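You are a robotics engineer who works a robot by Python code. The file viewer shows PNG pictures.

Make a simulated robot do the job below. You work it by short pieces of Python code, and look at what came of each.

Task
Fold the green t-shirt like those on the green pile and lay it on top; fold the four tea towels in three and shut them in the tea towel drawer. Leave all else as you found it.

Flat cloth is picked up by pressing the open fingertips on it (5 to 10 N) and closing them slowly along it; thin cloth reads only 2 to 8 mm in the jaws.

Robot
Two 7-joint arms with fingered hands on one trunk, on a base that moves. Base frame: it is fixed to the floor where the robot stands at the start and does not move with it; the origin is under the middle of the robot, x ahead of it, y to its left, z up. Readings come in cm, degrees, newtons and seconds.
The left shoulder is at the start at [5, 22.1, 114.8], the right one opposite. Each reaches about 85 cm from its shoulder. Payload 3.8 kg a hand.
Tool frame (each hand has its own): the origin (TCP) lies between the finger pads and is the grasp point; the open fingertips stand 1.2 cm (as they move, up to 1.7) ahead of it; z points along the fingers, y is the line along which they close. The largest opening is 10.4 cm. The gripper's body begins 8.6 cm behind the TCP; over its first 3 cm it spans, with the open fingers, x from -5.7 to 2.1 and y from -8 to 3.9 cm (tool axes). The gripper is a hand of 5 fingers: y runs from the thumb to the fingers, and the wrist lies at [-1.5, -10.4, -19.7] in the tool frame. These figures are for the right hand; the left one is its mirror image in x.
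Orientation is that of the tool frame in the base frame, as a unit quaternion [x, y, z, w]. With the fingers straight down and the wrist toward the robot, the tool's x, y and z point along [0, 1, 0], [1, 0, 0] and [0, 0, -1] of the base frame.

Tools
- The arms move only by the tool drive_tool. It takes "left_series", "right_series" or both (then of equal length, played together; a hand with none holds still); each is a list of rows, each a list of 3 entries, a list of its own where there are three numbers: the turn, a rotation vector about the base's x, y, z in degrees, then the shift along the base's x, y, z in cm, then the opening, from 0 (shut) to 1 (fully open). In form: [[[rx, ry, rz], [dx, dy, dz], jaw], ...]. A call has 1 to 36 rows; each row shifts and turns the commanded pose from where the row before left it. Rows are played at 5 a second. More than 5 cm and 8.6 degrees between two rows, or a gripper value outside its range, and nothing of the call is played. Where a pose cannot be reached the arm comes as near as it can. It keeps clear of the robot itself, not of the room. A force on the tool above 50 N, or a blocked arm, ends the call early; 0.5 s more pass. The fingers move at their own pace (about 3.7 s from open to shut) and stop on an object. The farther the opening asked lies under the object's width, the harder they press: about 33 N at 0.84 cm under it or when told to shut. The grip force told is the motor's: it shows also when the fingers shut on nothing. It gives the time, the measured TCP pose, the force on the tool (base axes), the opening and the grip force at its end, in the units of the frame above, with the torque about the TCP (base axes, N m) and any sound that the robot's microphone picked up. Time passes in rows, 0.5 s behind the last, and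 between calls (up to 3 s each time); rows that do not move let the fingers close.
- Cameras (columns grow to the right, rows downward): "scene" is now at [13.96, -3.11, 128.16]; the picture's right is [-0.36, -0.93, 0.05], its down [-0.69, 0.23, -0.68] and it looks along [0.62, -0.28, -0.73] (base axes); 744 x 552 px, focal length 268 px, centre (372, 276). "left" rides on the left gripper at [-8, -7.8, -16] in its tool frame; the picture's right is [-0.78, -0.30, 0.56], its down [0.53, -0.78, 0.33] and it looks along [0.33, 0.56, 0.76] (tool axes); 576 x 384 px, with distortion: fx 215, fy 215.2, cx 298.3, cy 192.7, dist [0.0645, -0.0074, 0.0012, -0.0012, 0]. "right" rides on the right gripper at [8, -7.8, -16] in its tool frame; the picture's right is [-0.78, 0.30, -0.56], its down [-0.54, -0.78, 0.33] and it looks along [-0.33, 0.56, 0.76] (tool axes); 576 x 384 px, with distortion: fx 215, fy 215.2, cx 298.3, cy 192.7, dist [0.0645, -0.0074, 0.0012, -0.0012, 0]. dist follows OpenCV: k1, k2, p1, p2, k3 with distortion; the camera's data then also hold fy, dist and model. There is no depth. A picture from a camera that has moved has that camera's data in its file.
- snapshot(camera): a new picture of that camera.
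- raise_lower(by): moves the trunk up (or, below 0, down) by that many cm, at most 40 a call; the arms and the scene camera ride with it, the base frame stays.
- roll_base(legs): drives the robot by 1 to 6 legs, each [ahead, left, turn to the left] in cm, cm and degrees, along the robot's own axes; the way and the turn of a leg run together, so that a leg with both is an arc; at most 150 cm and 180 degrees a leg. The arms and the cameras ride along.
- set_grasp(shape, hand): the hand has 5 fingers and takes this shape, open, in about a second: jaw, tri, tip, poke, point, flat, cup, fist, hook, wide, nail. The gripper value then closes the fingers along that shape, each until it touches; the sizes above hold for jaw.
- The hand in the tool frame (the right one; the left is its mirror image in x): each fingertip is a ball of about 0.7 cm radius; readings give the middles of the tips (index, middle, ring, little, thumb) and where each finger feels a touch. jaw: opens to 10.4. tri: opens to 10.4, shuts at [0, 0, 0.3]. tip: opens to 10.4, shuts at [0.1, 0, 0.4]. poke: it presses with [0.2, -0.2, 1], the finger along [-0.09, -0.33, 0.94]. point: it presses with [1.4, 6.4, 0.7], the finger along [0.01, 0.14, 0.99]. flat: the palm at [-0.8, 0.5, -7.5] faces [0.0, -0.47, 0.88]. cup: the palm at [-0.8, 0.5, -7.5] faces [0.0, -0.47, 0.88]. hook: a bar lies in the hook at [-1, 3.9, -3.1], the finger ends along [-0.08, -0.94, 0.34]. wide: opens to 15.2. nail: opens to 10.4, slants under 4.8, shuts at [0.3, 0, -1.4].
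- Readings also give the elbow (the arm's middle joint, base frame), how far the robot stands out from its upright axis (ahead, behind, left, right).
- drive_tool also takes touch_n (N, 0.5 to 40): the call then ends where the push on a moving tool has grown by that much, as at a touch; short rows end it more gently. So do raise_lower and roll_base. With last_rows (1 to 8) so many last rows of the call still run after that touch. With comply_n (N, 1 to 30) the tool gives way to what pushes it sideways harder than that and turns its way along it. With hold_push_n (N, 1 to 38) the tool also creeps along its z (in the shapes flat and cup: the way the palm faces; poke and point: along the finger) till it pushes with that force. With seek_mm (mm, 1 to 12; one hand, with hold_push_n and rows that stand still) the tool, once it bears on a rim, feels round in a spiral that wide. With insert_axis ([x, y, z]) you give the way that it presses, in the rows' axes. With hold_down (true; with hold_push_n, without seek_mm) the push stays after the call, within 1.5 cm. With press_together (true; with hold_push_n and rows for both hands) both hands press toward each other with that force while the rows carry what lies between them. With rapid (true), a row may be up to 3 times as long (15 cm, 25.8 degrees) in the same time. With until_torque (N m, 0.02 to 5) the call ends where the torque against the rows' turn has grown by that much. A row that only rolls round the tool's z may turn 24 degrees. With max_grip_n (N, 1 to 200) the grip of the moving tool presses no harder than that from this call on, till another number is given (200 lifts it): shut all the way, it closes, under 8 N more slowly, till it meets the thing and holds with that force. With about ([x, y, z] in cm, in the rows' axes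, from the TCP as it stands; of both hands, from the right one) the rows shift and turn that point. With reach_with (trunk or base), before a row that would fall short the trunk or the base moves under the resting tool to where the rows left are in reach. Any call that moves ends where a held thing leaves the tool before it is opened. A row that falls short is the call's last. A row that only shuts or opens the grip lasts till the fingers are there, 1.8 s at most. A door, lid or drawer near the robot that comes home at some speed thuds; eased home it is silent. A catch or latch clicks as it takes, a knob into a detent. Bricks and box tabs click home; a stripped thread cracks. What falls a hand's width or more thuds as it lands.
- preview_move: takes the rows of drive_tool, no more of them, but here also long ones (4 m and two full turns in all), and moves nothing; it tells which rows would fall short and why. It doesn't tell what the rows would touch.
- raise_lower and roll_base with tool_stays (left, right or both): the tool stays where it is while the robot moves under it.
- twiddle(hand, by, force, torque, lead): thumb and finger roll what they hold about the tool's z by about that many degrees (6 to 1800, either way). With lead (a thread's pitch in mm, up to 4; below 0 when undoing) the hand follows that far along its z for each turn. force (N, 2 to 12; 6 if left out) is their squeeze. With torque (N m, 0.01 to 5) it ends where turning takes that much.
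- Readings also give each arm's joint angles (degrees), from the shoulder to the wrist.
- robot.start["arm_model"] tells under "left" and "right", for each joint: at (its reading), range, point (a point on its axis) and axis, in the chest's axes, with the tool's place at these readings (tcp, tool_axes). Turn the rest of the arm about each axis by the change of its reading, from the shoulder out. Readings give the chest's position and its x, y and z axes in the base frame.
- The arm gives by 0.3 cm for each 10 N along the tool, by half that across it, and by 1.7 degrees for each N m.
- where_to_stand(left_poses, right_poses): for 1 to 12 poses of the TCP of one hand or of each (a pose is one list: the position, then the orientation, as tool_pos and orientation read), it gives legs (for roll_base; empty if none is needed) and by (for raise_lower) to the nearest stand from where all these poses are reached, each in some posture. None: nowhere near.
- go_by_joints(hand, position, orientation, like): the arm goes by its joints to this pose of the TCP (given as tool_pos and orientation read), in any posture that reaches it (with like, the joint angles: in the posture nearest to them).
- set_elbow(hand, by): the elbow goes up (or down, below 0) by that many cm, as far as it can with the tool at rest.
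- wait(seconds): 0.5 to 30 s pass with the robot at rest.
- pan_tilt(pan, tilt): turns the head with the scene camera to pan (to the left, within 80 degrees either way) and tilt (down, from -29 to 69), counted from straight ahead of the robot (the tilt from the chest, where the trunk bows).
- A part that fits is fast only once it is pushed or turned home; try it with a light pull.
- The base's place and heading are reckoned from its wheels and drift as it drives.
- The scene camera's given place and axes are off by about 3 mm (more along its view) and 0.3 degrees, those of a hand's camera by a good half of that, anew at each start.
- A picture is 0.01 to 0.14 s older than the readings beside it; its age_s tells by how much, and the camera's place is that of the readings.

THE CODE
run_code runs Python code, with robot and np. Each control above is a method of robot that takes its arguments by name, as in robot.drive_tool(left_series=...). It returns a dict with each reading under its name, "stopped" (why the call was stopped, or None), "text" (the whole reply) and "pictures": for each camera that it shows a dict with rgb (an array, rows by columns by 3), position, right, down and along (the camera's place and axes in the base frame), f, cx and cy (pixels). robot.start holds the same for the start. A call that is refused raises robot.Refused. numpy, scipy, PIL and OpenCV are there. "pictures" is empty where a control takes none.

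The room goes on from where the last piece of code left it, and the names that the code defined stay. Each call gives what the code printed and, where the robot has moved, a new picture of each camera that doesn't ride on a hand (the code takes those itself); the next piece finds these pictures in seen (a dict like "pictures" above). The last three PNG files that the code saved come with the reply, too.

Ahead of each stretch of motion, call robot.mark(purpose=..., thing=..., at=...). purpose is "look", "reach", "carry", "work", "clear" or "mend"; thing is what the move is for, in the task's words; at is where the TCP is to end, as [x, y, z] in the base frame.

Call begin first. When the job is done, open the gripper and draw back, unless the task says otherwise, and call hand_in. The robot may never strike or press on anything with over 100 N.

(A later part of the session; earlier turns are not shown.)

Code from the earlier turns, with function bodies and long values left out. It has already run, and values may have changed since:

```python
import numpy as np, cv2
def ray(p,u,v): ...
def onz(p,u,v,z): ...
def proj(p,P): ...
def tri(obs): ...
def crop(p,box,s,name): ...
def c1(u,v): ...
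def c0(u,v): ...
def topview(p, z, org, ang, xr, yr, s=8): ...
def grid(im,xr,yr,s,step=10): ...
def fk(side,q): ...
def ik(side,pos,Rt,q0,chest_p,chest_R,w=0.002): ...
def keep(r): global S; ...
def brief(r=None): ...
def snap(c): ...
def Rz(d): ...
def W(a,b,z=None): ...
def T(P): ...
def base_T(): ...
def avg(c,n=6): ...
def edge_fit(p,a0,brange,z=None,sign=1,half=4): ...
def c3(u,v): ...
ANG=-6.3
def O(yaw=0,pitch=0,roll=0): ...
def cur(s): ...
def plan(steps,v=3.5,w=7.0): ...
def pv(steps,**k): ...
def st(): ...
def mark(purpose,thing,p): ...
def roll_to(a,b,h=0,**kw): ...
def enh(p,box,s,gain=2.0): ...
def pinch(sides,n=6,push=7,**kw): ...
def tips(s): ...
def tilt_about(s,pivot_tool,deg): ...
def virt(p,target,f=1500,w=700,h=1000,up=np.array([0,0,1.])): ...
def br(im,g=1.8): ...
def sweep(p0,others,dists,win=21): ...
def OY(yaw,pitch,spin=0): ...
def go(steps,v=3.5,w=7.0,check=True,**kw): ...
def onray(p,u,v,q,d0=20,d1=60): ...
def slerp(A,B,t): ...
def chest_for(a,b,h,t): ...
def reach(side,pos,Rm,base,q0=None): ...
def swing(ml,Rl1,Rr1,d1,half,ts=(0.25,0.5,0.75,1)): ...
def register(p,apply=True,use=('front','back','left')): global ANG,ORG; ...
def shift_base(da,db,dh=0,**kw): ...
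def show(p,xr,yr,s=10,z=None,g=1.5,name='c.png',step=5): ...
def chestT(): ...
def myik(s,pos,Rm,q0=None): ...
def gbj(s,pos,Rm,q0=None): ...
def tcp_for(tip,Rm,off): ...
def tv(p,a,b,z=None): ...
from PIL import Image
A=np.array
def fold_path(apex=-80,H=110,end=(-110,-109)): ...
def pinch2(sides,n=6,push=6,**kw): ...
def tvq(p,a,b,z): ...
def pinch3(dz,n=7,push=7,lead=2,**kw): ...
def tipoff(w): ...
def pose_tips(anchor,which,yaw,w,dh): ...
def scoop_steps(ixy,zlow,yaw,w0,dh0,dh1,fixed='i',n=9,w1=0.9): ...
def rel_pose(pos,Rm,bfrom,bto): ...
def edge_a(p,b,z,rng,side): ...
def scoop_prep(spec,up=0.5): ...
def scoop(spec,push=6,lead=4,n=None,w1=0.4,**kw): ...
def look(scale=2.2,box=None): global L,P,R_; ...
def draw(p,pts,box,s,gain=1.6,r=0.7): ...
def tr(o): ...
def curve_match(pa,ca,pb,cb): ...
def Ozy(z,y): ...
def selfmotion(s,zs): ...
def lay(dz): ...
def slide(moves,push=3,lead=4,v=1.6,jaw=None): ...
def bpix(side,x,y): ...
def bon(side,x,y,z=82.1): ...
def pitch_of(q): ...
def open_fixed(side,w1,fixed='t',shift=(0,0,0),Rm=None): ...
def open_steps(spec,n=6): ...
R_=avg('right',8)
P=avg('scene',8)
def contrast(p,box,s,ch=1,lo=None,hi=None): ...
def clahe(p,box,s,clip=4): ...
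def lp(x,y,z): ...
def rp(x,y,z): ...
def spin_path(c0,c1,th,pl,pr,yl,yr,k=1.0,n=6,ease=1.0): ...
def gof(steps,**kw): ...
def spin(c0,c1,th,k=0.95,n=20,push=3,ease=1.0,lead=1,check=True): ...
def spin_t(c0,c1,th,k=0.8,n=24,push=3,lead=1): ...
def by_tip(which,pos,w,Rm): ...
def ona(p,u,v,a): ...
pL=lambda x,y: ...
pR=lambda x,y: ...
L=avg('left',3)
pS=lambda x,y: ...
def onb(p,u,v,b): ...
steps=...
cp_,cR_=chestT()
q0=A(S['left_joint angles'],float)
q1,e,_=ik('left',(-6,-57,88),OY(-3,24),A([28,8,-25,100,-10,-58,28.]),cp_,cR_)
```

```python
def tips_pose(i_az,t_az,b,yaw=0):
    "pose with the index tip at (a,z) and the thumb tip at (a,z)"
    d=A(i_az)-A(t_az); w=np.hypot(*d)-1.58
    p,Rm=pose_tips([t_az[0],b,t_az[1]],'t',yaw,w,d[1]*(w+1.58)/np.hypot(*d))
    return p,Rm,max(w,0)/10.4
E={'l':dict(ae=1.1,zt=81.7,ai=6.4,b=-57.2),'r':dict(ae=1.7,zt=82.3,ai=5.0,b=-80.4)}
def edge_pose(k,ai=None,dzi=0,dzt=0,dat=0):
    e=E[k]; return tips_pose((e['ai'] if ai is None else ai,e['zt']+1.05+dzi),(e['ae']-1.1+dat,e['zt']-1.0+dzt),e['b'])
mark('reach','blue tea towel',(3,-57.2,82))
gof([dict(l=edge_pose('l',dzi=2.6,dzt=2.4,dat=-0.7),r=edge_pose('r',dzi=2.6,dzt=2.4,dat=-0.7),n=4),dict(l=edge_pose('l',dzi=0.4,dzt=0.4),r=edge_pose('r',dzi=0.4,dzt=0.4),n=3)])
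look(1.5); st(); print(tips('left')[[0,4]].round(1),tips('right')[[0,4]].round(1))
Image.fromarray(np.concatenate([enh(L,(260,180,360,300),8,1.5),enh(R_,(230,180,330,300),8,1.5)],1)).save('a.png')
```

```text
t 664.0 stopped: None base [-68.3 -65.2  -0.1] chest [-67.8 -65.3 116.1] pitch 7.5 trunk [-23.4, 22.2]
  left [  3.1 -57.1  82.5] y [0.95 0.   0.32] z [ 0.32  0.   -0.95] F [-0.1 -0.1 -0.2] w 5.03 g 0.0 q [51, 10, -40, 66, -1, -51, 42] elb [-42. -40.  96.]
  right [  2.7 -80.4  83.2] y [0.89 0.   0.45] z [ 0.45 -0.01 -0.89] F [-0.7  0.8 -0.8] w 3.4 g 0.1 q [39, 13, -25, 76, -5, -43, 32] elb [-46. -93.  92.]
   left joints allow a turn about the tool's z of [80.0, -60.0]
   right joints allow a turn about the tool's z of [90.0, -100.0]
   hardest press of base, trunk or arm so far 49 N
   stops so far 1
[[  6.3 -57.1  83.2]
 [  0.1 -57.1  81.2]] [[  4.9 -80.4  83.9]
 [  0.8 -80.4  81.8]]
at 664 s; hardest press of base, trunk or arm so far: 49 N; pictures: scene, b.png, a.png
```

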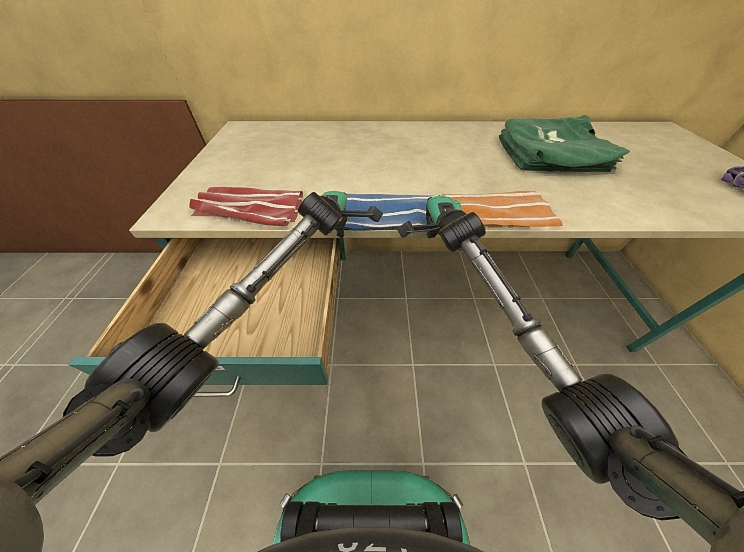

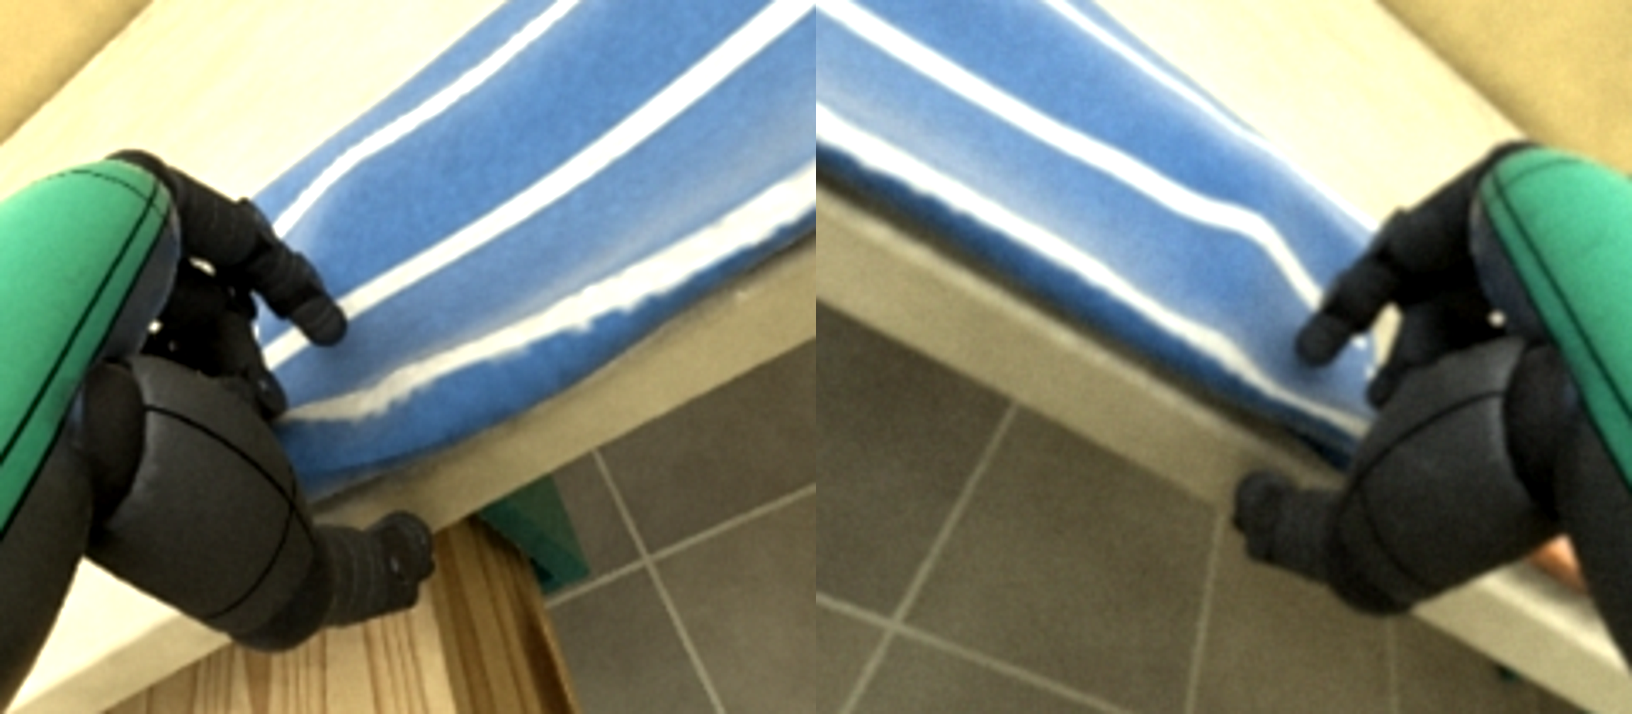

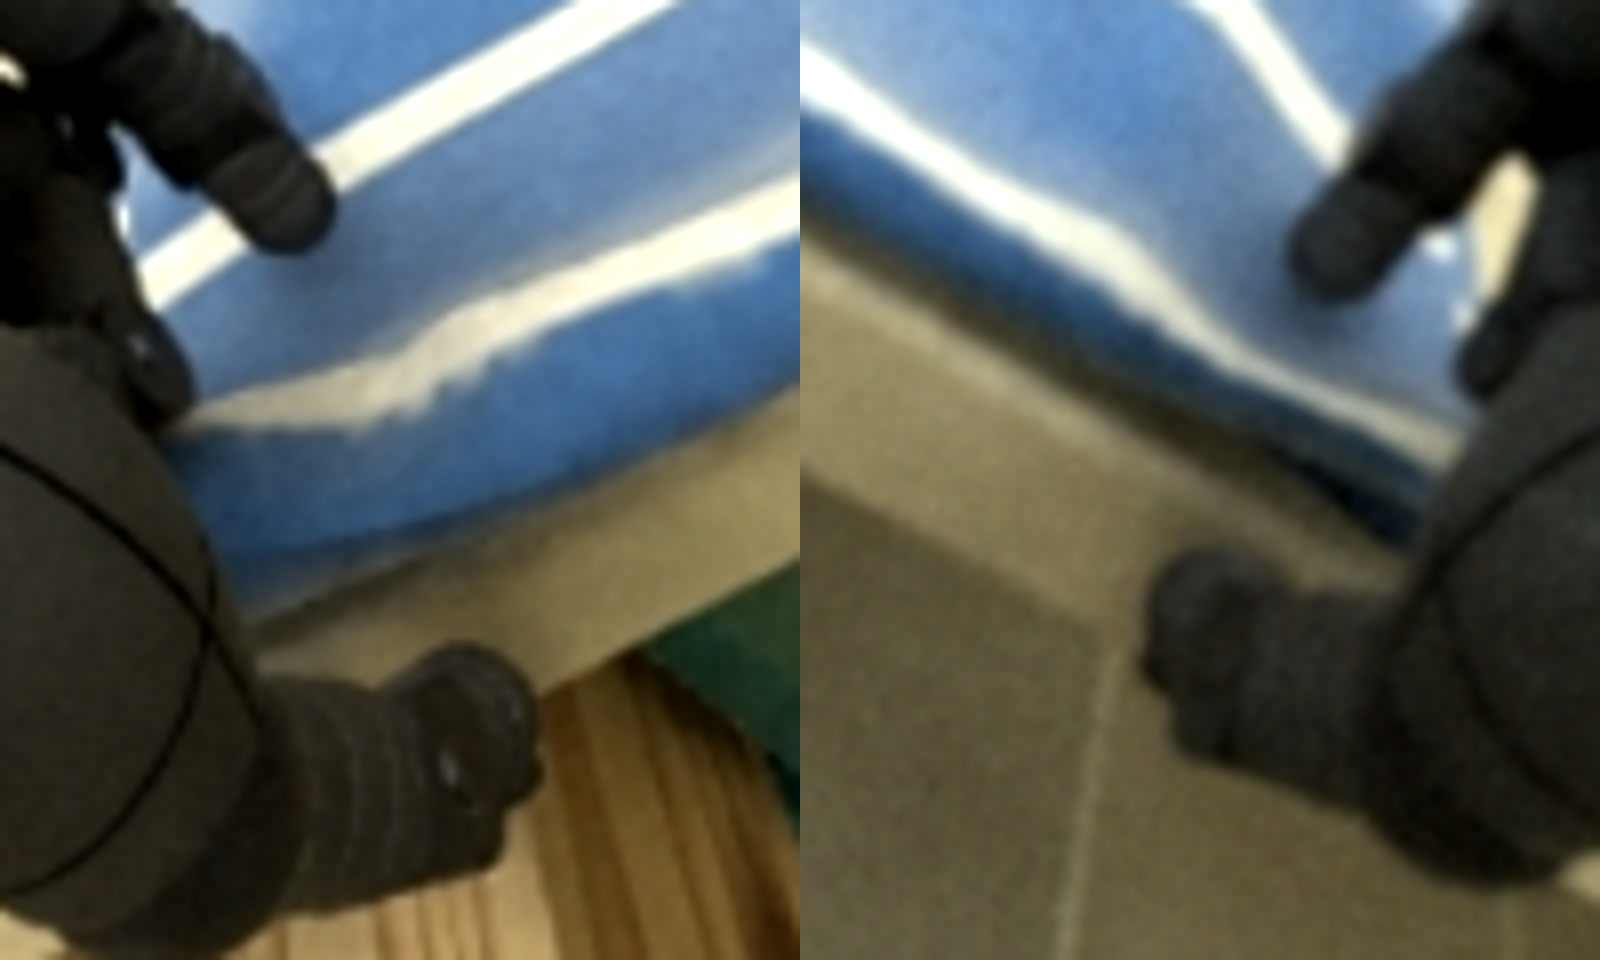

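```python
F0={s:A(S[s+'_contact_force']) for s in('left','right')}
go([dict(l=edge_pose('l',dzi=-0.15,dzt=-0.15),r=edge_pose('r',dzi=-0.15,dzt=-0.15),n=2)])
for s in F0: print(s,(Rz(-ANG)@(A(S[s+'_contact_force'])-F0[s])).round(1),tips(s)[[0,4]].round(2).tolist(),S.get(s+'_touch'))
```

```text
left [ 0.   0.  -0.1] [[6.28, -57.2, 82.68], [0.05, -57.18, 80.61]] None
right [-0.2 -0.   0.8] [[4.84, -80.38, 83.19], [0.7, -80.41, 81.12]] None
at 665 s; hardest press of base, trunk or arm so far: 49 N; pictures: scene
```

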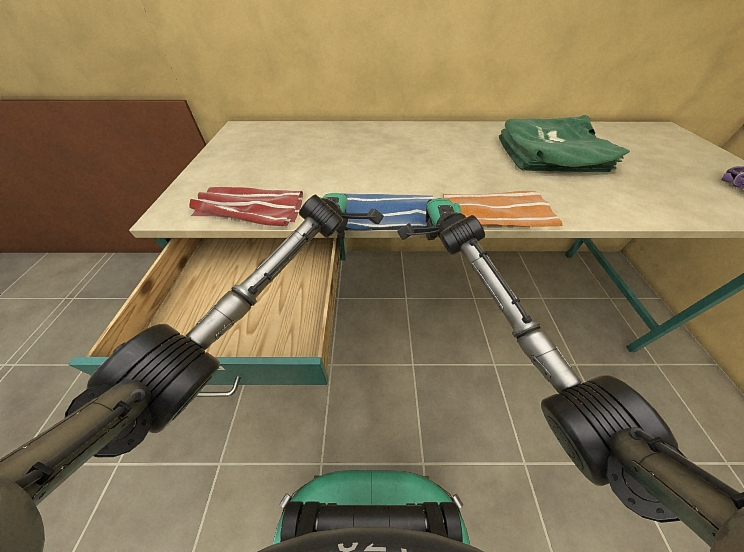

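```python
E['l']['zt']-=0.55; E['r']['zt']-=0.35
go([dict(l=edge_pose('l'),r=edge_pose('r'),n=1)])
for s in F0: print(s,(Rz(-ANG)@(A(S[s+'_contact_force'])-F0[s])).round(1),tips(s)[[0,4]].round(2).tolist(),S.get(s+'_touch'))
```

```text
left [-0.3 -0.   2.3] [[6.27, -57.32, 82.33], [0.04, -57.24, 80.24]] None
right [-0.5 -0.2  2.6] [[4.92, -80.44, 83.13], [0.68, -80.42, 81.01]] None
at 665 s; hardest press of base, trunk or arm so far: 49 N; pictures: scene
```

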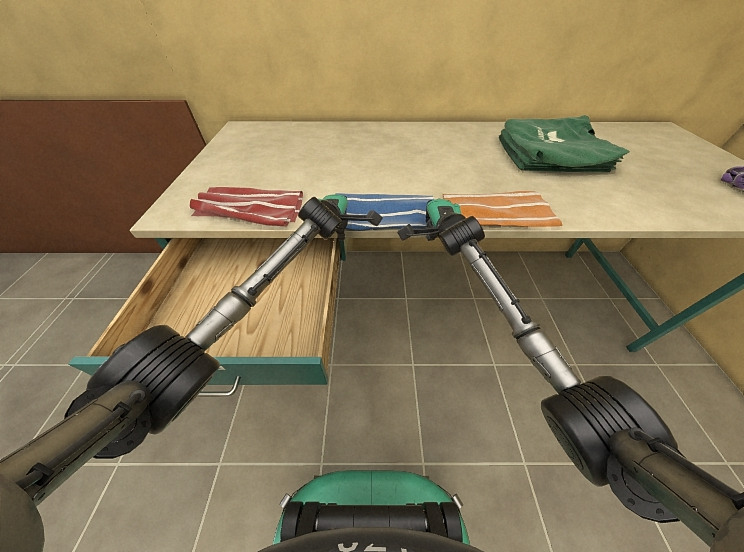

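```python
E['l']['ae']=1.5; E['r']['ae']=2.0
def drag_steps(n=10,end=1.0,rise=0.3):
    out=[]
    for k in range(1,n+1):
        t=k/n; d={}
        for s in E:
            e=E[s]; d[s]=edge_pose(s,ai=e['ai']+(e['ae']+end-e['ai'])*t,dzi=-0.05,dzt=rise*max(0,(t-0.6)/0.4))
        out.append(dict(**d,n=1))
    return out
mark('reach','blue tea towel',(1.5,-57.2,81.6))
r=go(drag_steps())
st()
for s in F0: print(s,tips(s)[[0,4]].round(2).tolist(),S.get(s+'_touch'))
look(1.5)
```

```text
t 667.9 stopped: None base [-68.3 -65.2  -0.1] chest [-67.9 -65.3 116.2] pitch 7.4 trunk [-23.4, 22.2]
  left [  1.3 -57.1  81.6] y [0.74 0.   0.67] z [ 0.67  0.01 -0.74] F [0.8 0.3 4.1] w 1.93 g 5.2 q [36, 11, -38, 74, -44, -34, 71] elb [-48. -39.  91.]
  right [  1.8 -80.3  82.5] y [0.74 0.   0.67] z [ 0.67 -0.   -0.74] F [-0.2  1.2  3.9] w 1.78 g 9.1 q [30, 12, -24, 78, -32, -26, 53] elb [-50. -92.  90.]
   left_touch [None, None, None, None, [-0.12, -0.14, 0.46]]
   left joints allow a turn about the tool's z of [160.0, -120.0]
   right joints allow a turn about the tool's z of [50.0, -330.0]
   hardest press of base, trunk or arm so far 49 N
   stops so far 1
left [[2.39, -57.18, 82.38], [0.82, -57.18, 81.24]] [None, None, None, None, [-0.12, -0.14, 0.46]]
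right [[2.86, -80.13, 83.12], [1.12, -80.26, 81.67]] None
at 668 s; hardest press of base, trunk or arm so far: 49 N; pictures: scene, b.png
```

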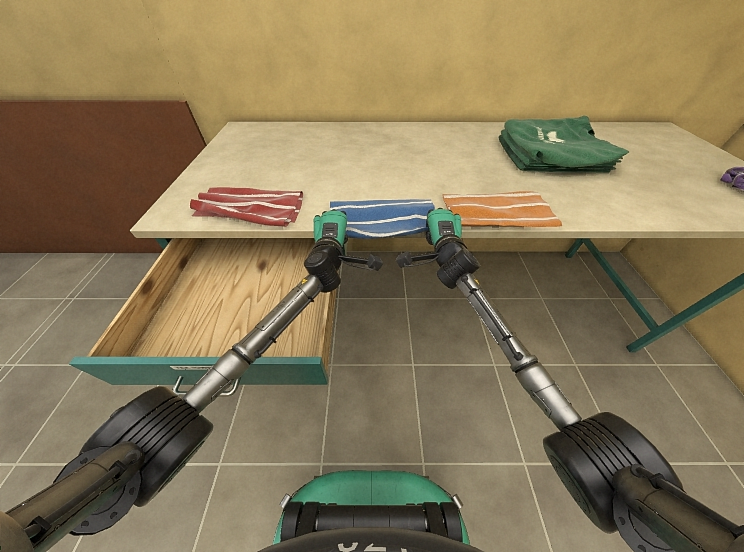

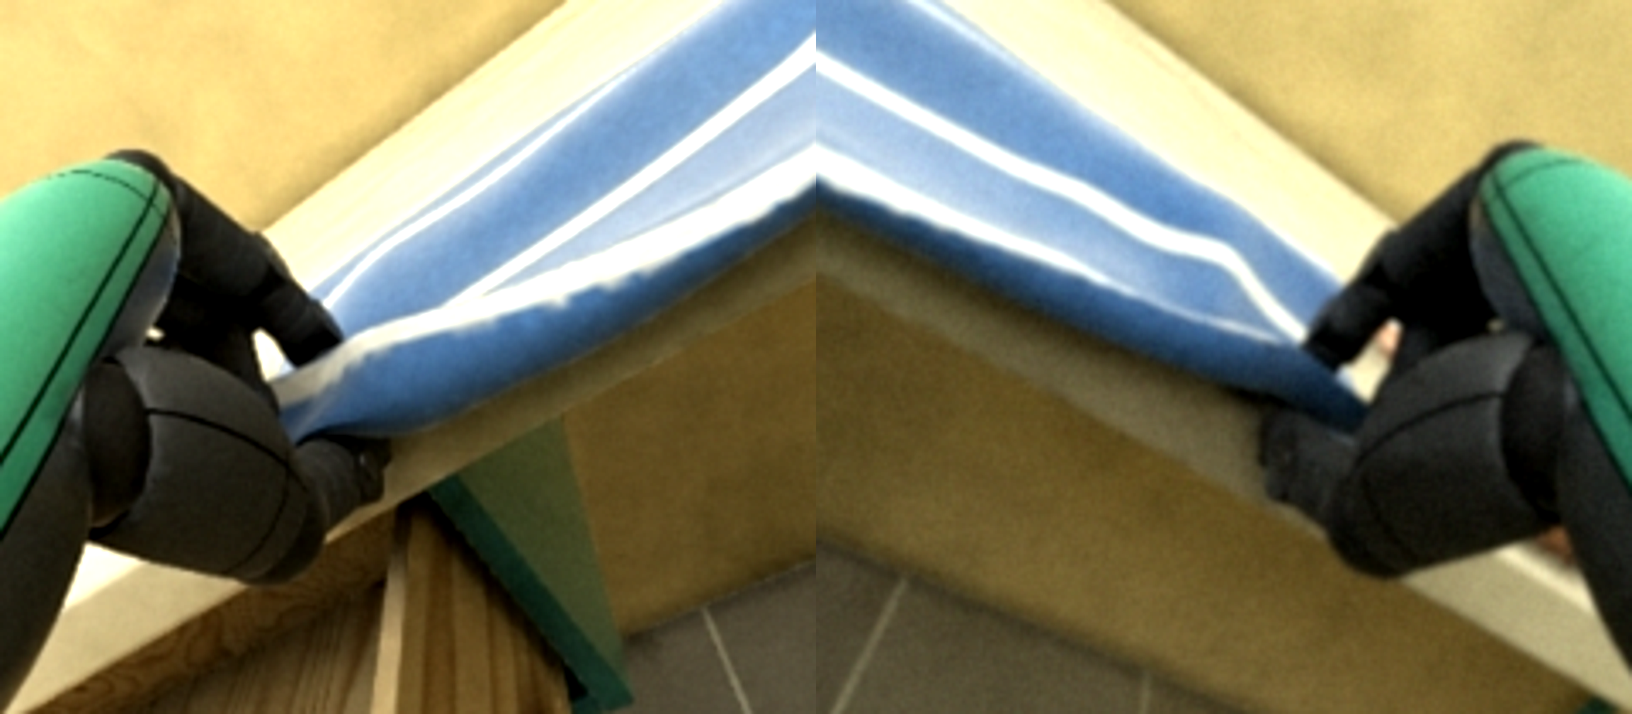

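```python
import inspect
st()
look(1.5)
print(E)
```

```text
t 667.9 stopped: None base [-68.3 -65.2  -0.1] chest [-67.9 -65.3 116.2] pitch 7.4 trunk [-23.4, 22.2]
  left [  1.3 -57.1  81.6] y [0.74 0.   0.67] z [ 0.67  0.01 -0.74] F [0.8 0.3 4.1] w 1.93 g 5.2 q [36, 11, -38, 74, -44, -34, 71] elb [-48. -39.  91.]
  right [  1.8 -80.3  82.5] y [0.74 0.   0.67] z [ 0.67 -0.   -0.74] F [-0.2  1.2  3.9] w 1.78 g 9.1 q [30, 12, -24, 78, -32, -26, 53] elb [-50. -92.  90.]
   left_touch [None, None, None, None, [-0.12, -0.14, 0.46]]
   left joints allow a turn about the tool's z of [160.0, -120.0]
   right joints allow a turn about the tool's z of [50.0, -330.0]
   hardest press of base, trunk or arm so far 49 N
   stops so far 1
{'l': {'ae': 1.5, 'zt': 81.15, 'ai': 6.4, 'b': -57.2}, 'r': {'ae': 2.0, 'zt': 81.95, 'ai': 5.0, 'b': -80.4}}
at 668 s; hardest press of base, trunk or arm so far: 49 N; pictures: b.png
```

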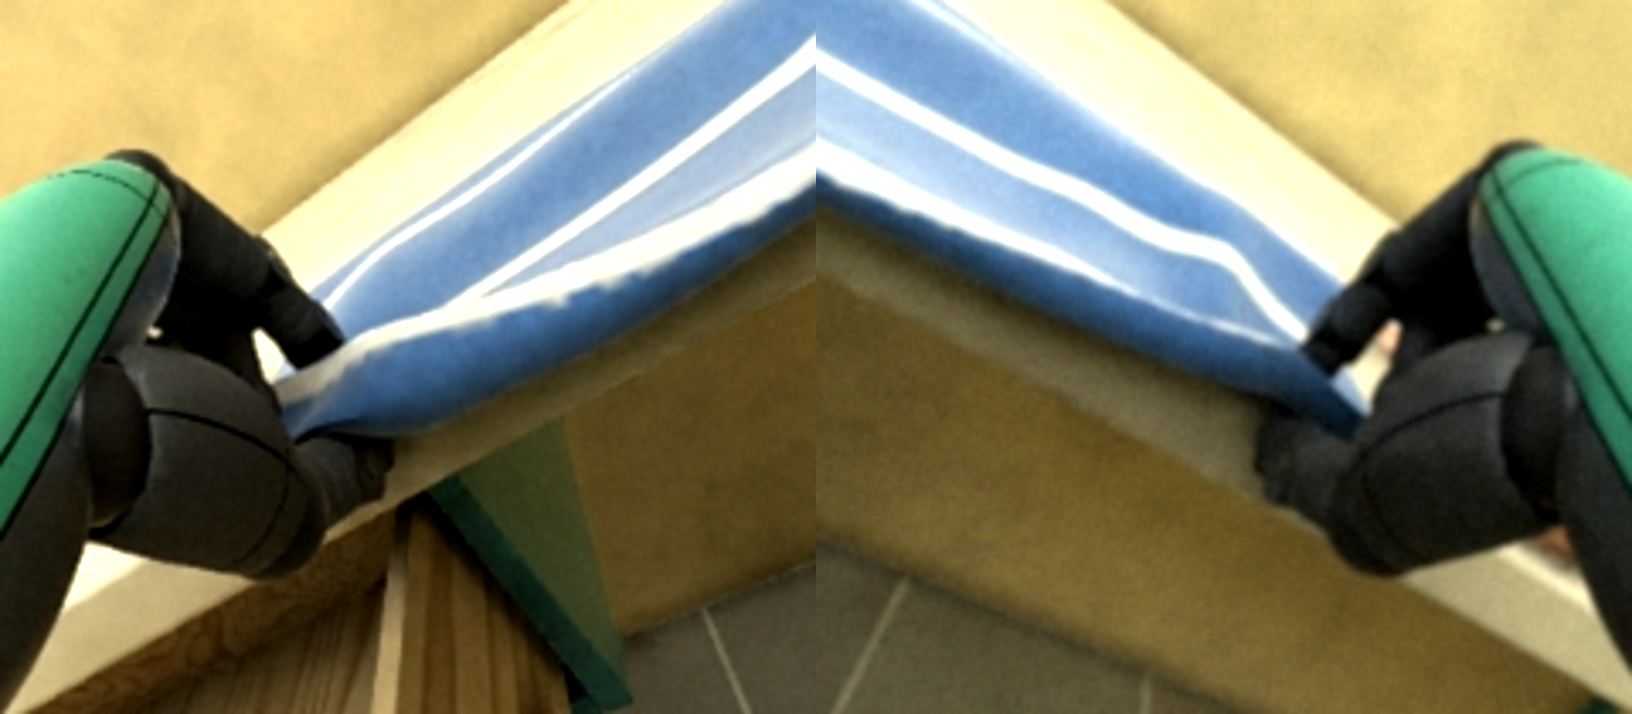

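```python
print(tips('left'),tips('right'))
```

```text
[[  2.38775884 -57.18191552  82.37551776]
 [ -2.47178783 -56.31071805  85.19800268]
 [ -3.22935657 -54.75689833  85.68568483]
 [ -3.62406941 -53.6103635   86.01288456]
 [  0.82477152 -57.17732989  81.24077127]] [[  2.85634833 -80.13447887  83.12157375]
 [ -2.04989649 -81.08320365  86.15717634]
 [ -2.60771259 -82.81307556  86.46276487]
 [ -3.14922521 -83.96292985  86.80975074]
 [  1.12465093 -80.25509924  81.66724407]]
at 668 s; hardest press of base, trunk or arm so far: 49 N; pictures: none, as the robot has not moved
```

```python
mark('reach','blue tea towel',(0.8,-57.1,82.2))
steps=[]
pl,Rl=cur('left');pr,Rr=cur('right')
for k,w in enumerate([1.35,0.85,0.35,0.0]):
    t=min((k+1)/3,1)
    steps.append(dict(l=(pl+A([-0.55,0,0.6])*t,Rl,w/10.4),r=(pr+A([-0.5,0,0.55])*t,Rr,w/10.4),n=1))
steps.append(dict(l=steps[-1]['l'],r=steps[-1]['r'],n=3))
r=go(steps); st(); look(1.5)
```

```text
t 670.7 stopped: None base [-68.3 -65.2  -0.1] chest [-67.9 -65.2 116.1] pitch 7.5 trunk [-23.4, 22.2]
  left [  0.7 -57.1  82. ] y [0.74 0.   0.67] z [ 0.67  0.01 -0.74] F [ 0.9 -0.7  1.7] w 0.71 g 19.4 q [35, 12, -39, 77, -42, -36, 71] elb [-48. -39.  91.]
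  right [  1.2 -80.2  83. ] y [ 0.74 -0.    0.67] z [ 0.67 -0.   -0.74] F [-2.   2.3  2.6] w 0.5 g 20.3 q [29, 13, -24, 81, -31, -27, 52] elb [-51. -93.  90.]
   left_mean force [0.85, -0.36, 1.04]
   right_mean force [-0.32, 0.92, 2.94]
   left joints allow a turn about the tool's z of [180.0, -140.0]
   right joints allow a turn about the tool's z of [50.0, -330.0]
   hardest press of base, trunk or arm so far 49 N
   stops so far 1
at 671 s; hardest press of base, trunk or arm so far: 49 N; pictures: scene, b.png
```

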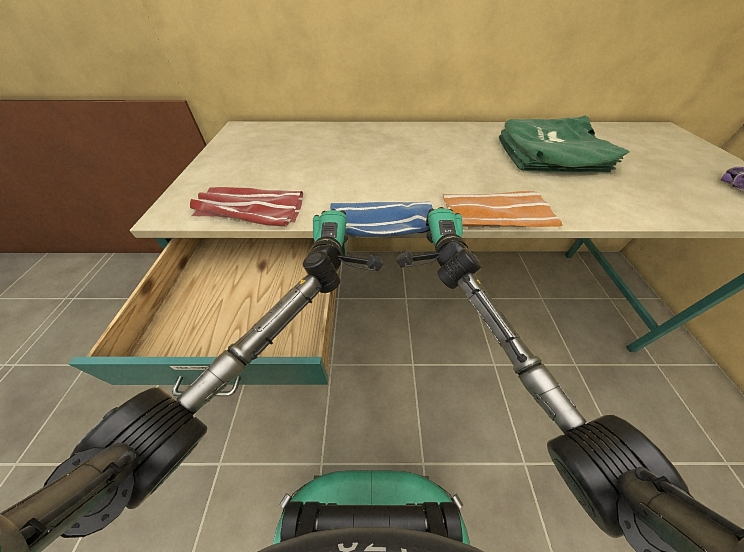

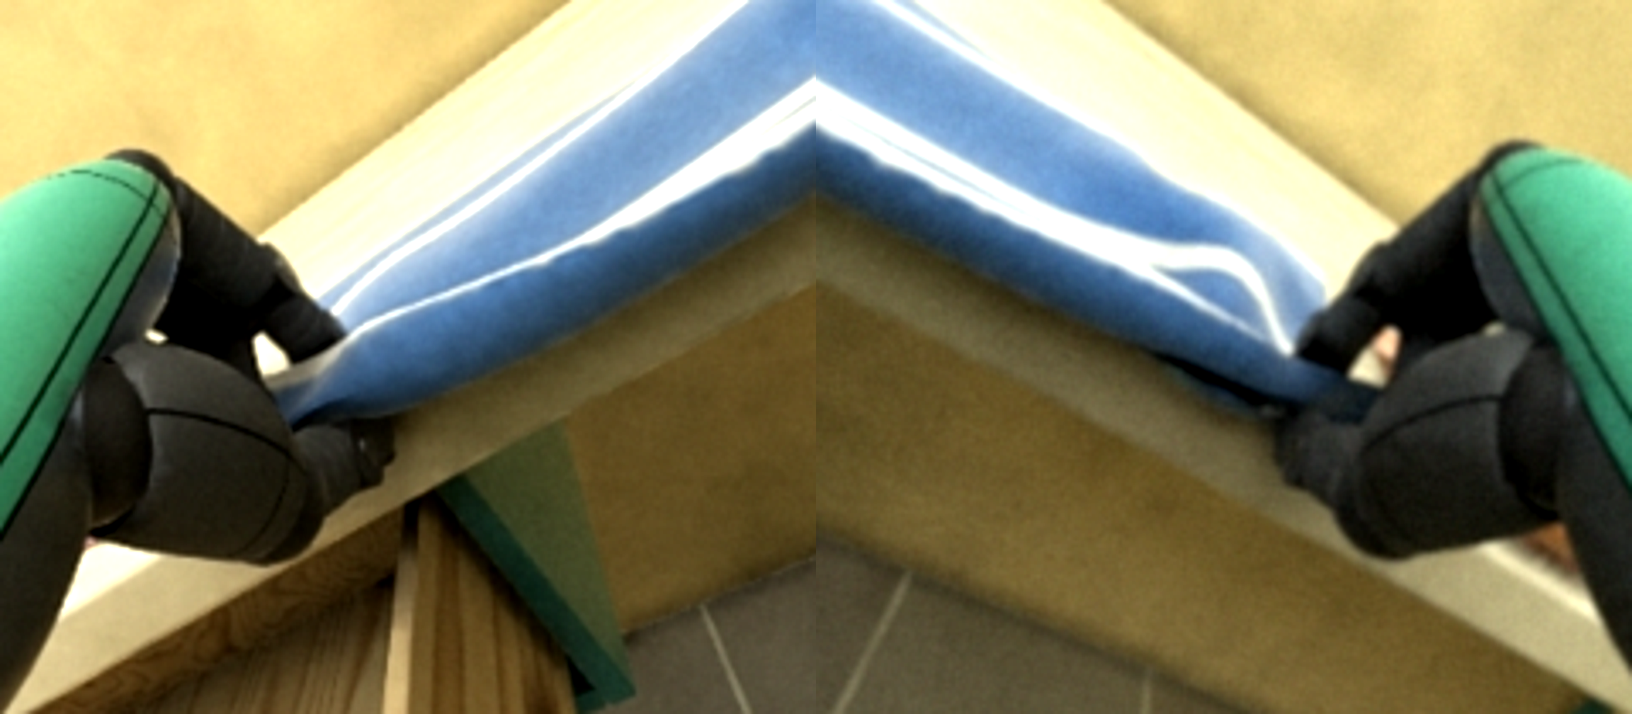

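```python
mark('carry','blue tea towel',(2.5,-57.1,87.5))
r=go([dict(l=(A([2.3,-57.0,87.0]),OY(0,42),0),r=(A([2.6,-80.3,87.8]),OY(0,42),0))],v=1.5); st(); look(1.5)
```

```text
t 672.1 stopped: None base [-68.3 -65.2  -0.1] chest [-67.8 -65.3 116.2] pitch 7.5 trunk [-23.4, 22.2]
  left [  2.3 -57.   86.9] y [ 0.74 -0.    0.67] z [ 0.67 -0.   -0.74] F [-0.1 -2.1 -0.6] w 0.43 g 31.3 q [40, 14, -39, 80, -31, -39, 62] elb [-47. -38.  92.]
  right [  2.7 -80.4  87.6] y [ 0.75 -0.    0.67] z [ 0.67  0.   -0.75] F [-0.7  2.7 -0.5] w 0.34 g 27.9 q [34, 16, -26, 84, -22, -33, 47] elb [-49. -94.  91.]
   left joints allow a turn about the tool's z of [160.0, -130.0]
   right joints allow a turn about the tool's z of [160.0, -50.0]
   hardest press of base, trunk or arm so far 49 N
   stops so far 1
at 672 s; hardest press of base, trunk or arm so far: 49 N; pictures: scene, b.png
```

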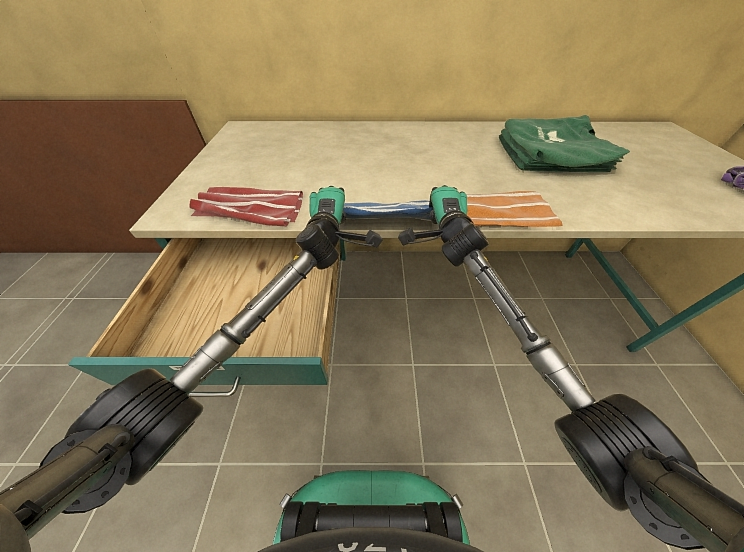

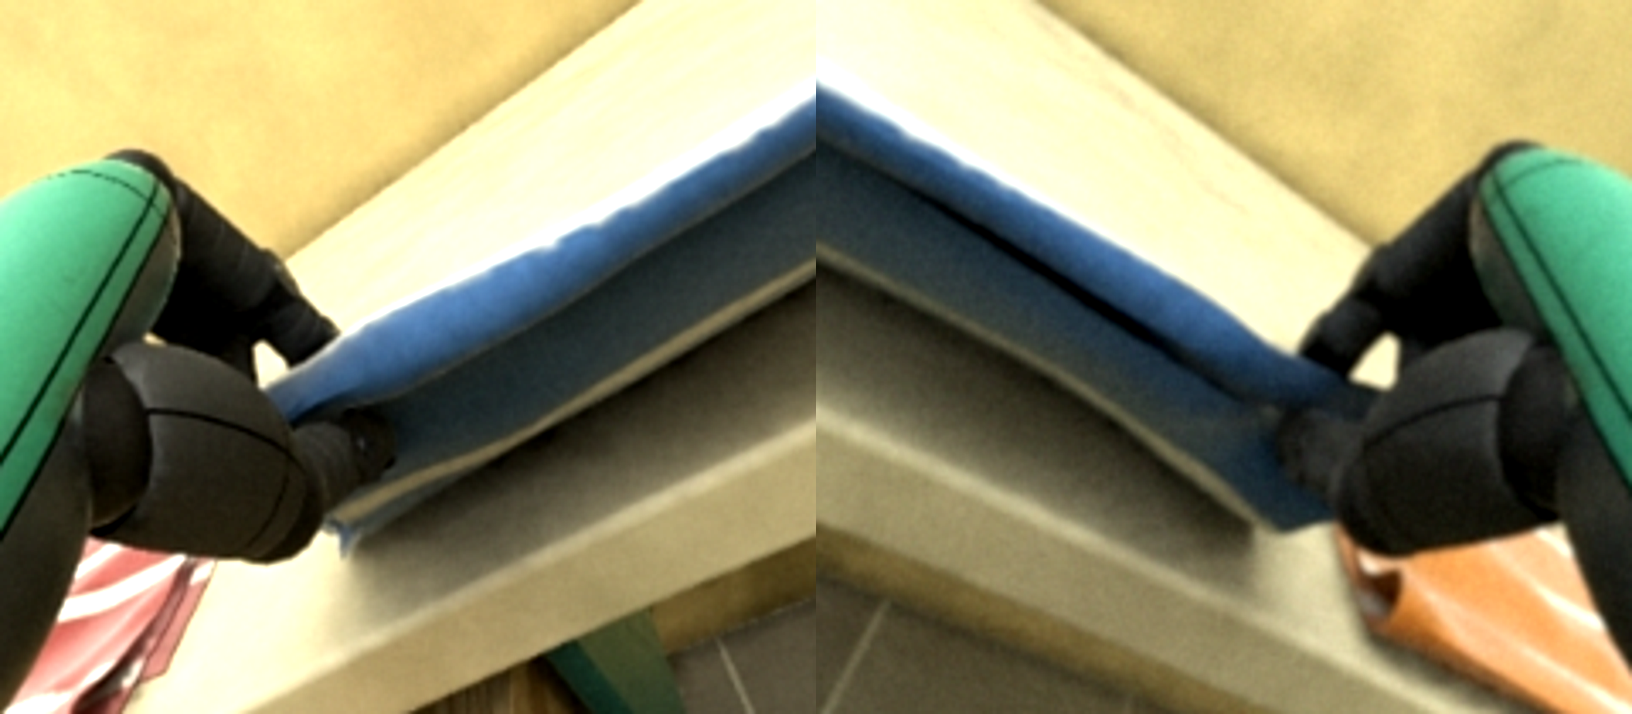

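```python
for nm,p,pt in (('hang',(-3,97.5),32),('touch',(-2,83),25),('lay',(-14,71),20)):
    print(nm,reach('left',A([p[0],-19.3,p[1]]),OY(0,pt),(-68.3,-31,0,1),S['left_joints'] if 'left_joints' in S else None))
print([k for k in S if 'left' in k])
mark('carry','blue tea towel',(-3,-53.5,97.5))
r=go([dict(l=(A([2.0,-56.3,93.5]),OY(0,37),0),r=(A([2.3,-79.6,94.2]),OY(0,37),0)),
      dict(l=(A([-3,-53.5,97.5]),OY(0,32),0),r=(A([-2.7,-76.8,98.2]),OY(0,32),0))],v=2.0); st(); look(1.5)
```

```text
hang ([44, 24, -35, 104, -2, -65, 42], np.float64(0.0), [-45.0, 1.0, 95.0], [-22.0, -18.0, 109.0])
touch ([37, 19, -36, 88, -7, -51, 44], np.float64(0.0), [-48.0, -1.0, 92.0], [-20.0, -18.0, 96.0])
lay ([14, 21, -35, 97, -20, -47, 52], np.float64(0.0), [-58.0, 0.0, 88.0], [-31.0, -18.0, 86.0])
['left_tool_pos', 'left_orientation', 'left_contact_force', 'left_ft_torque', 'left_width', 'left_grip_force', 'left_shape', 'left_fingertips', 'left_joint angles', 'left_elbow', "left joints allow a turn about the tool's z of", 'trunk travel left (down, up)']
t 674.4 stopped: None base [-68.3 -65.2  -0.1] chest [-67.9 -65.3 116.2] pitch 7.5 trunk [-23.4, 22.2]
  left [ -3.  -53.5  97.5] y [0.84 0.01 0.54] z [ 0.54 -0.   -0.84] F [ 0.5 -1.7 -0.7] w 0.46 g 33.0 q [45, 24, -36, 104, -2, -64, 44] elb [-46. -33.  95.]
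  right [ -2.8 -76.8  98.2] y [0.85 0.   0.53] z [ 0.53 -0.   -0.85] F [-0.4  2.5 -1. ] w 0.34 g 28.2 q [42, 18, -30, 103, -4, -65, 36] elb [-46. -95.  94.]
   left joints allow a turn about the tool's z of [210.0, -170.0]
   right joints allow a turn about the tool's z of [170.0, -210.0]
   hardest press of base, trunk or arm so far 49 N
   stops so far 1
at 675 s; hardest press of base, trunk or arm so far: 49 N; pictures: scene, b.png
```

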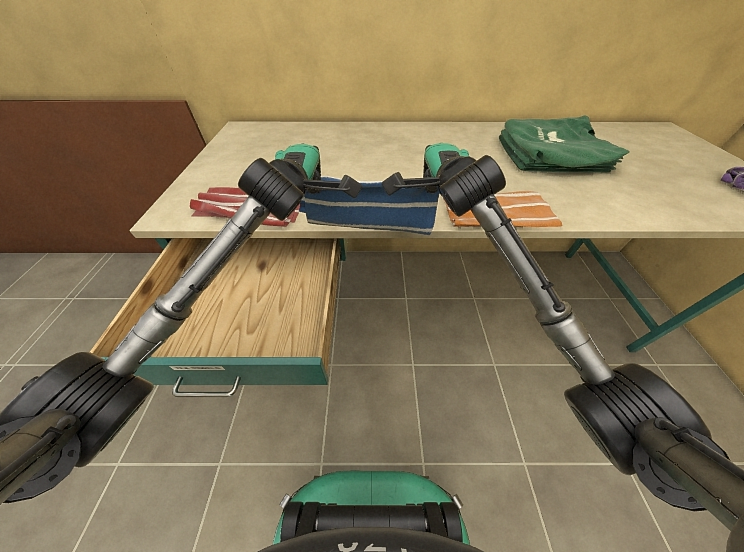

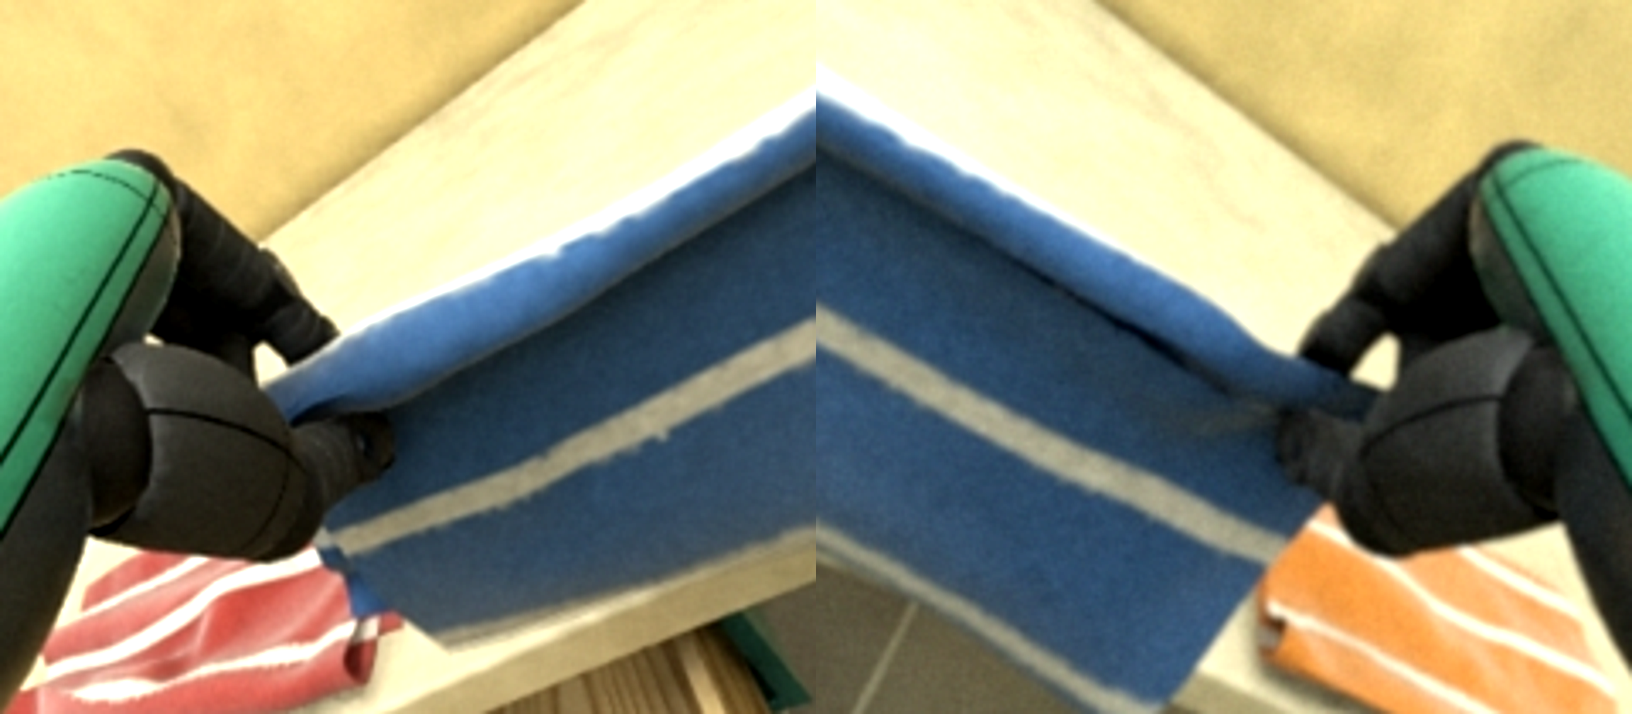

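```python
Image.fromarray(enh(P,(270,130,480,260),6,1.6)).save('a.png')
Image.fromarray(np.concatenate([enh(L,(150,80,576,384),2,1.6),enh(R_,(0,80,426,384),2,1.6)],1)).save('c.png')
```

```text
at 675 s; hardest press of base, trunk or arm so far: 49 N; pictures: a.png, c.png
```

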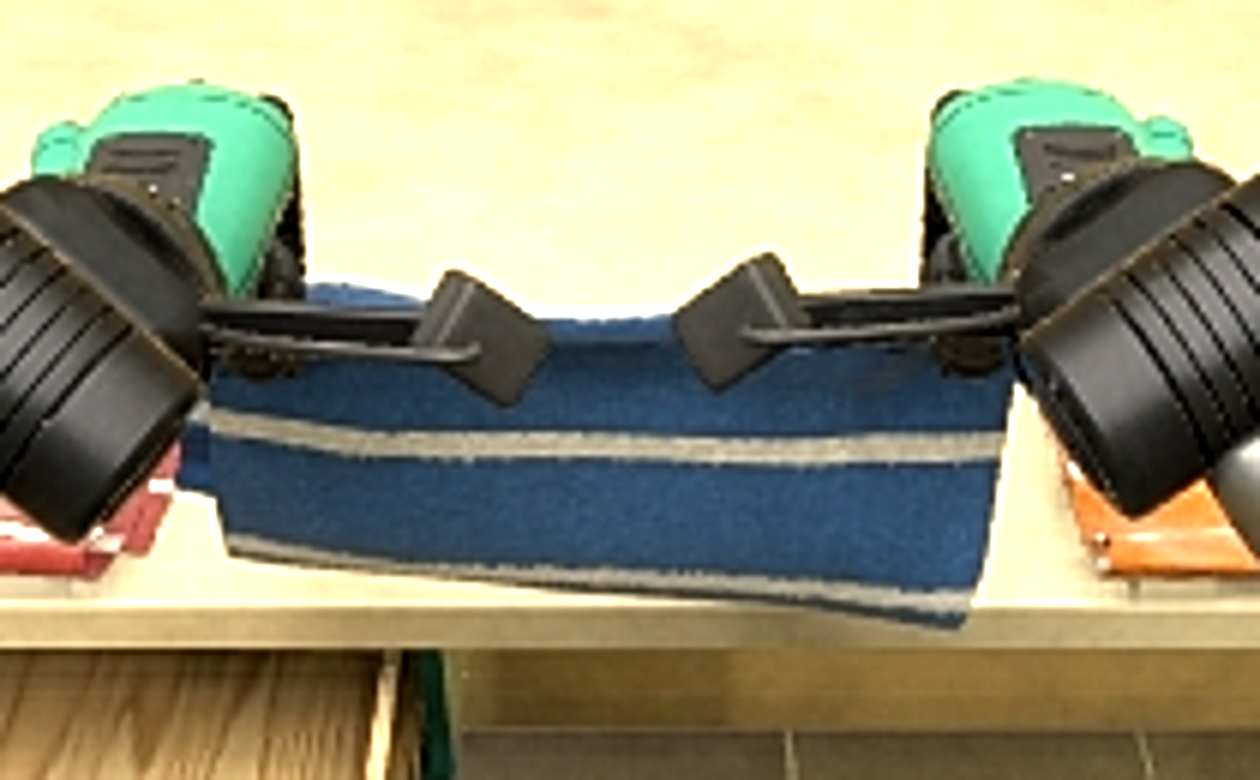

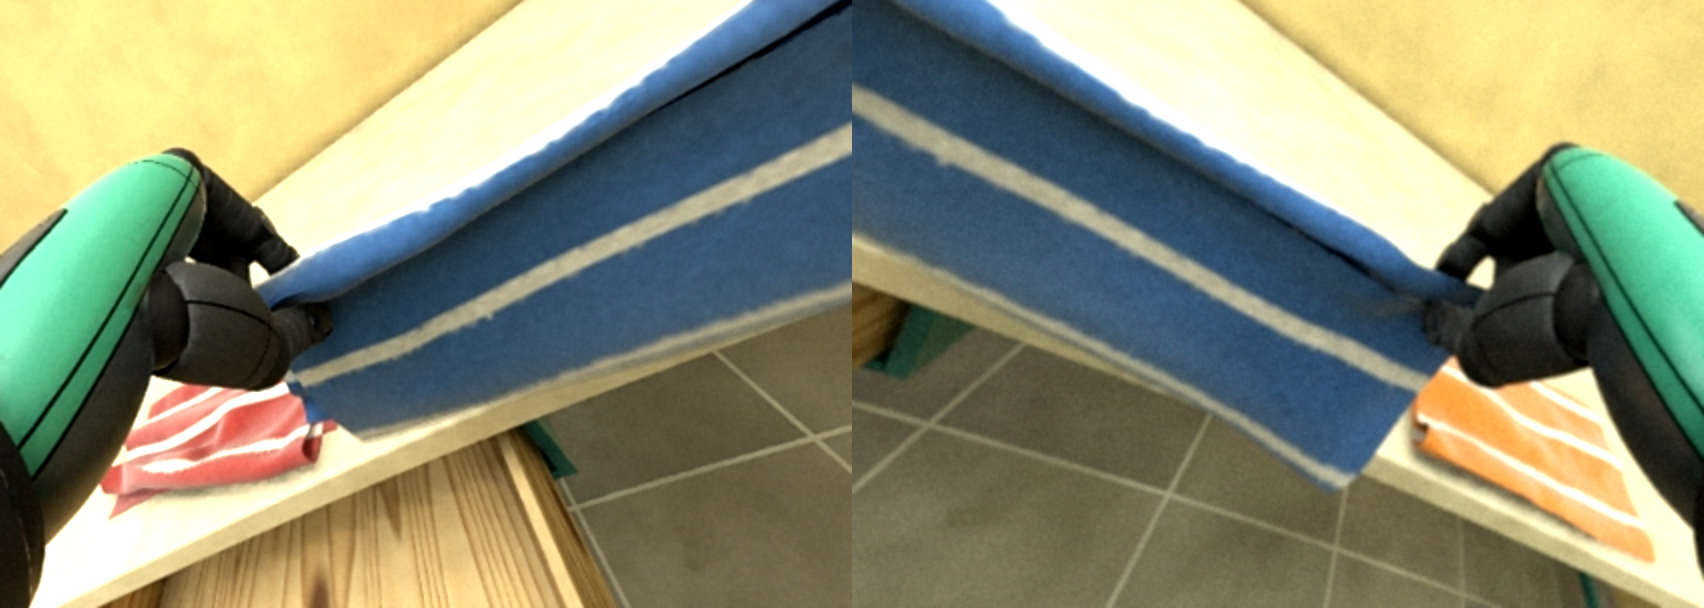

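```python
print(tr([(P,308,222.2),(L,330,300)]), tr([(P,430.3,234.7),(R_,241.5,325)]))
print(tr([(P,305,199.8),(L,300,271)]), tr([(P,437,204.5),(R_,284,275)]))
for a in (-3,-1,1): print(a, ona(P,308,222.2,a),ona(P,430.3,234.7,a),ona(L,330,300,a),ona(R_,241.5,325,a))
```

```text
(array([ -1.3, -49.1,  86.7]), 0.1) (array([ -2.9, -80. ,  84.2]), 0.27)
(array([ -2.5, -50.1,  93.7]), 0.11) (array([ -1.3, -80.4,  91.9]), 0.09)
-3 [ -3.  -49.7  87.9] [ -3.  -79.8  84. ] [ -3.  -50.4  88.8] [ -3.  -80.1  84.5]
-1 [ -1.  -49.1  86.3] [ -1.  -80.4  82.3] [ -1.  -48.9  86.4] [ -1.  -81.7  81.5]
1 [  1.  -48.5  84.8] [  1.  -80.9  80.6] [  1.  -47.4  84. ] [  1.  -83.2  78.4]
at 675 s; hardest press of base, trunk or arm so far: 49 N; pictures: none, as the robot has not moved
```

```python
mark('carry','blue tea towel',(-3,-20.3,97.5))
r=roll_to(-68.3,-32.0,0); st(); look(1.5); register(P,use=('front','back','left')); print(base_T()); st()
Image.fromarray(np.concatenate([enh(L,(150,80,576,384),2,1.6),enh(R_,(0,80,426,384),2,1.6)],1)).save('b.png')
```

```text
t 677.4 stopped: None base [-68.8 -32.8   0.2] chest [-67.9 -32.8 116.2] pitch 7.5 trunk [-23.4, 22.2]
  left [ -3.1 -20.8  97.5] y [0.85 0.01 0.53] z [ 0.53  0.   -0.85] F [ 0.2 -1.5 -0.1] w 0.46 g 33.1 q [45, 24, -36, 104, -2, -64, 44] elb [-46.  -0.  95.]
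  right [ -2.7 -44.1  98.1] y [0.85 0.   0.53] z [ 0.53  0.   -0.85] F [-1.   2.  -0.9] w 0.34 g 28.5 q [42, 18, -30, 103, -4, -65, 36] elb [-46. -62.  94.]
   hardest press of base, trunk or arm so far 49 N
   stops so far 1
reg [0.12 0.13] deg -0.03 {'l': (8, -0.01), 'b': (49, -0.02), 'f': (27, 1.65)}
[-68.85822244 -32.93020803   0.26578283]
t 677.4 stopped: None base [-68.9 -32.9   0.3] chest [-68.  -33.  116.2] pitch 7.5 trunk [-23.4, 22.2]
  left [ -3.2 -21.   97.5] y [0.85 0.01 0.53] z [ 0.53  0.   -0.85] F [ 0.2 -1.5 -0.1] w 0.46 g 33.1 q [45, 24, -36, 104, -2, -64, 44] elb [-46.  -0.  95.]
  right [ -2.8 -44.3  98.1] y [0.85 0.   0.53] z [ 0.53  0.   -0.85] F [-1.   2.  -0.9] w 0.34 g 28.5 q [42, 18, -30, 103, -4, -65, 36] elb [-46. -63.  94.]
   hardest press of base, trunk or arm so far 49 N
   stops so far 1
at 678 s; hardest press of base, trunk or arm so far: 49 N; pictures: scene, b.png
```

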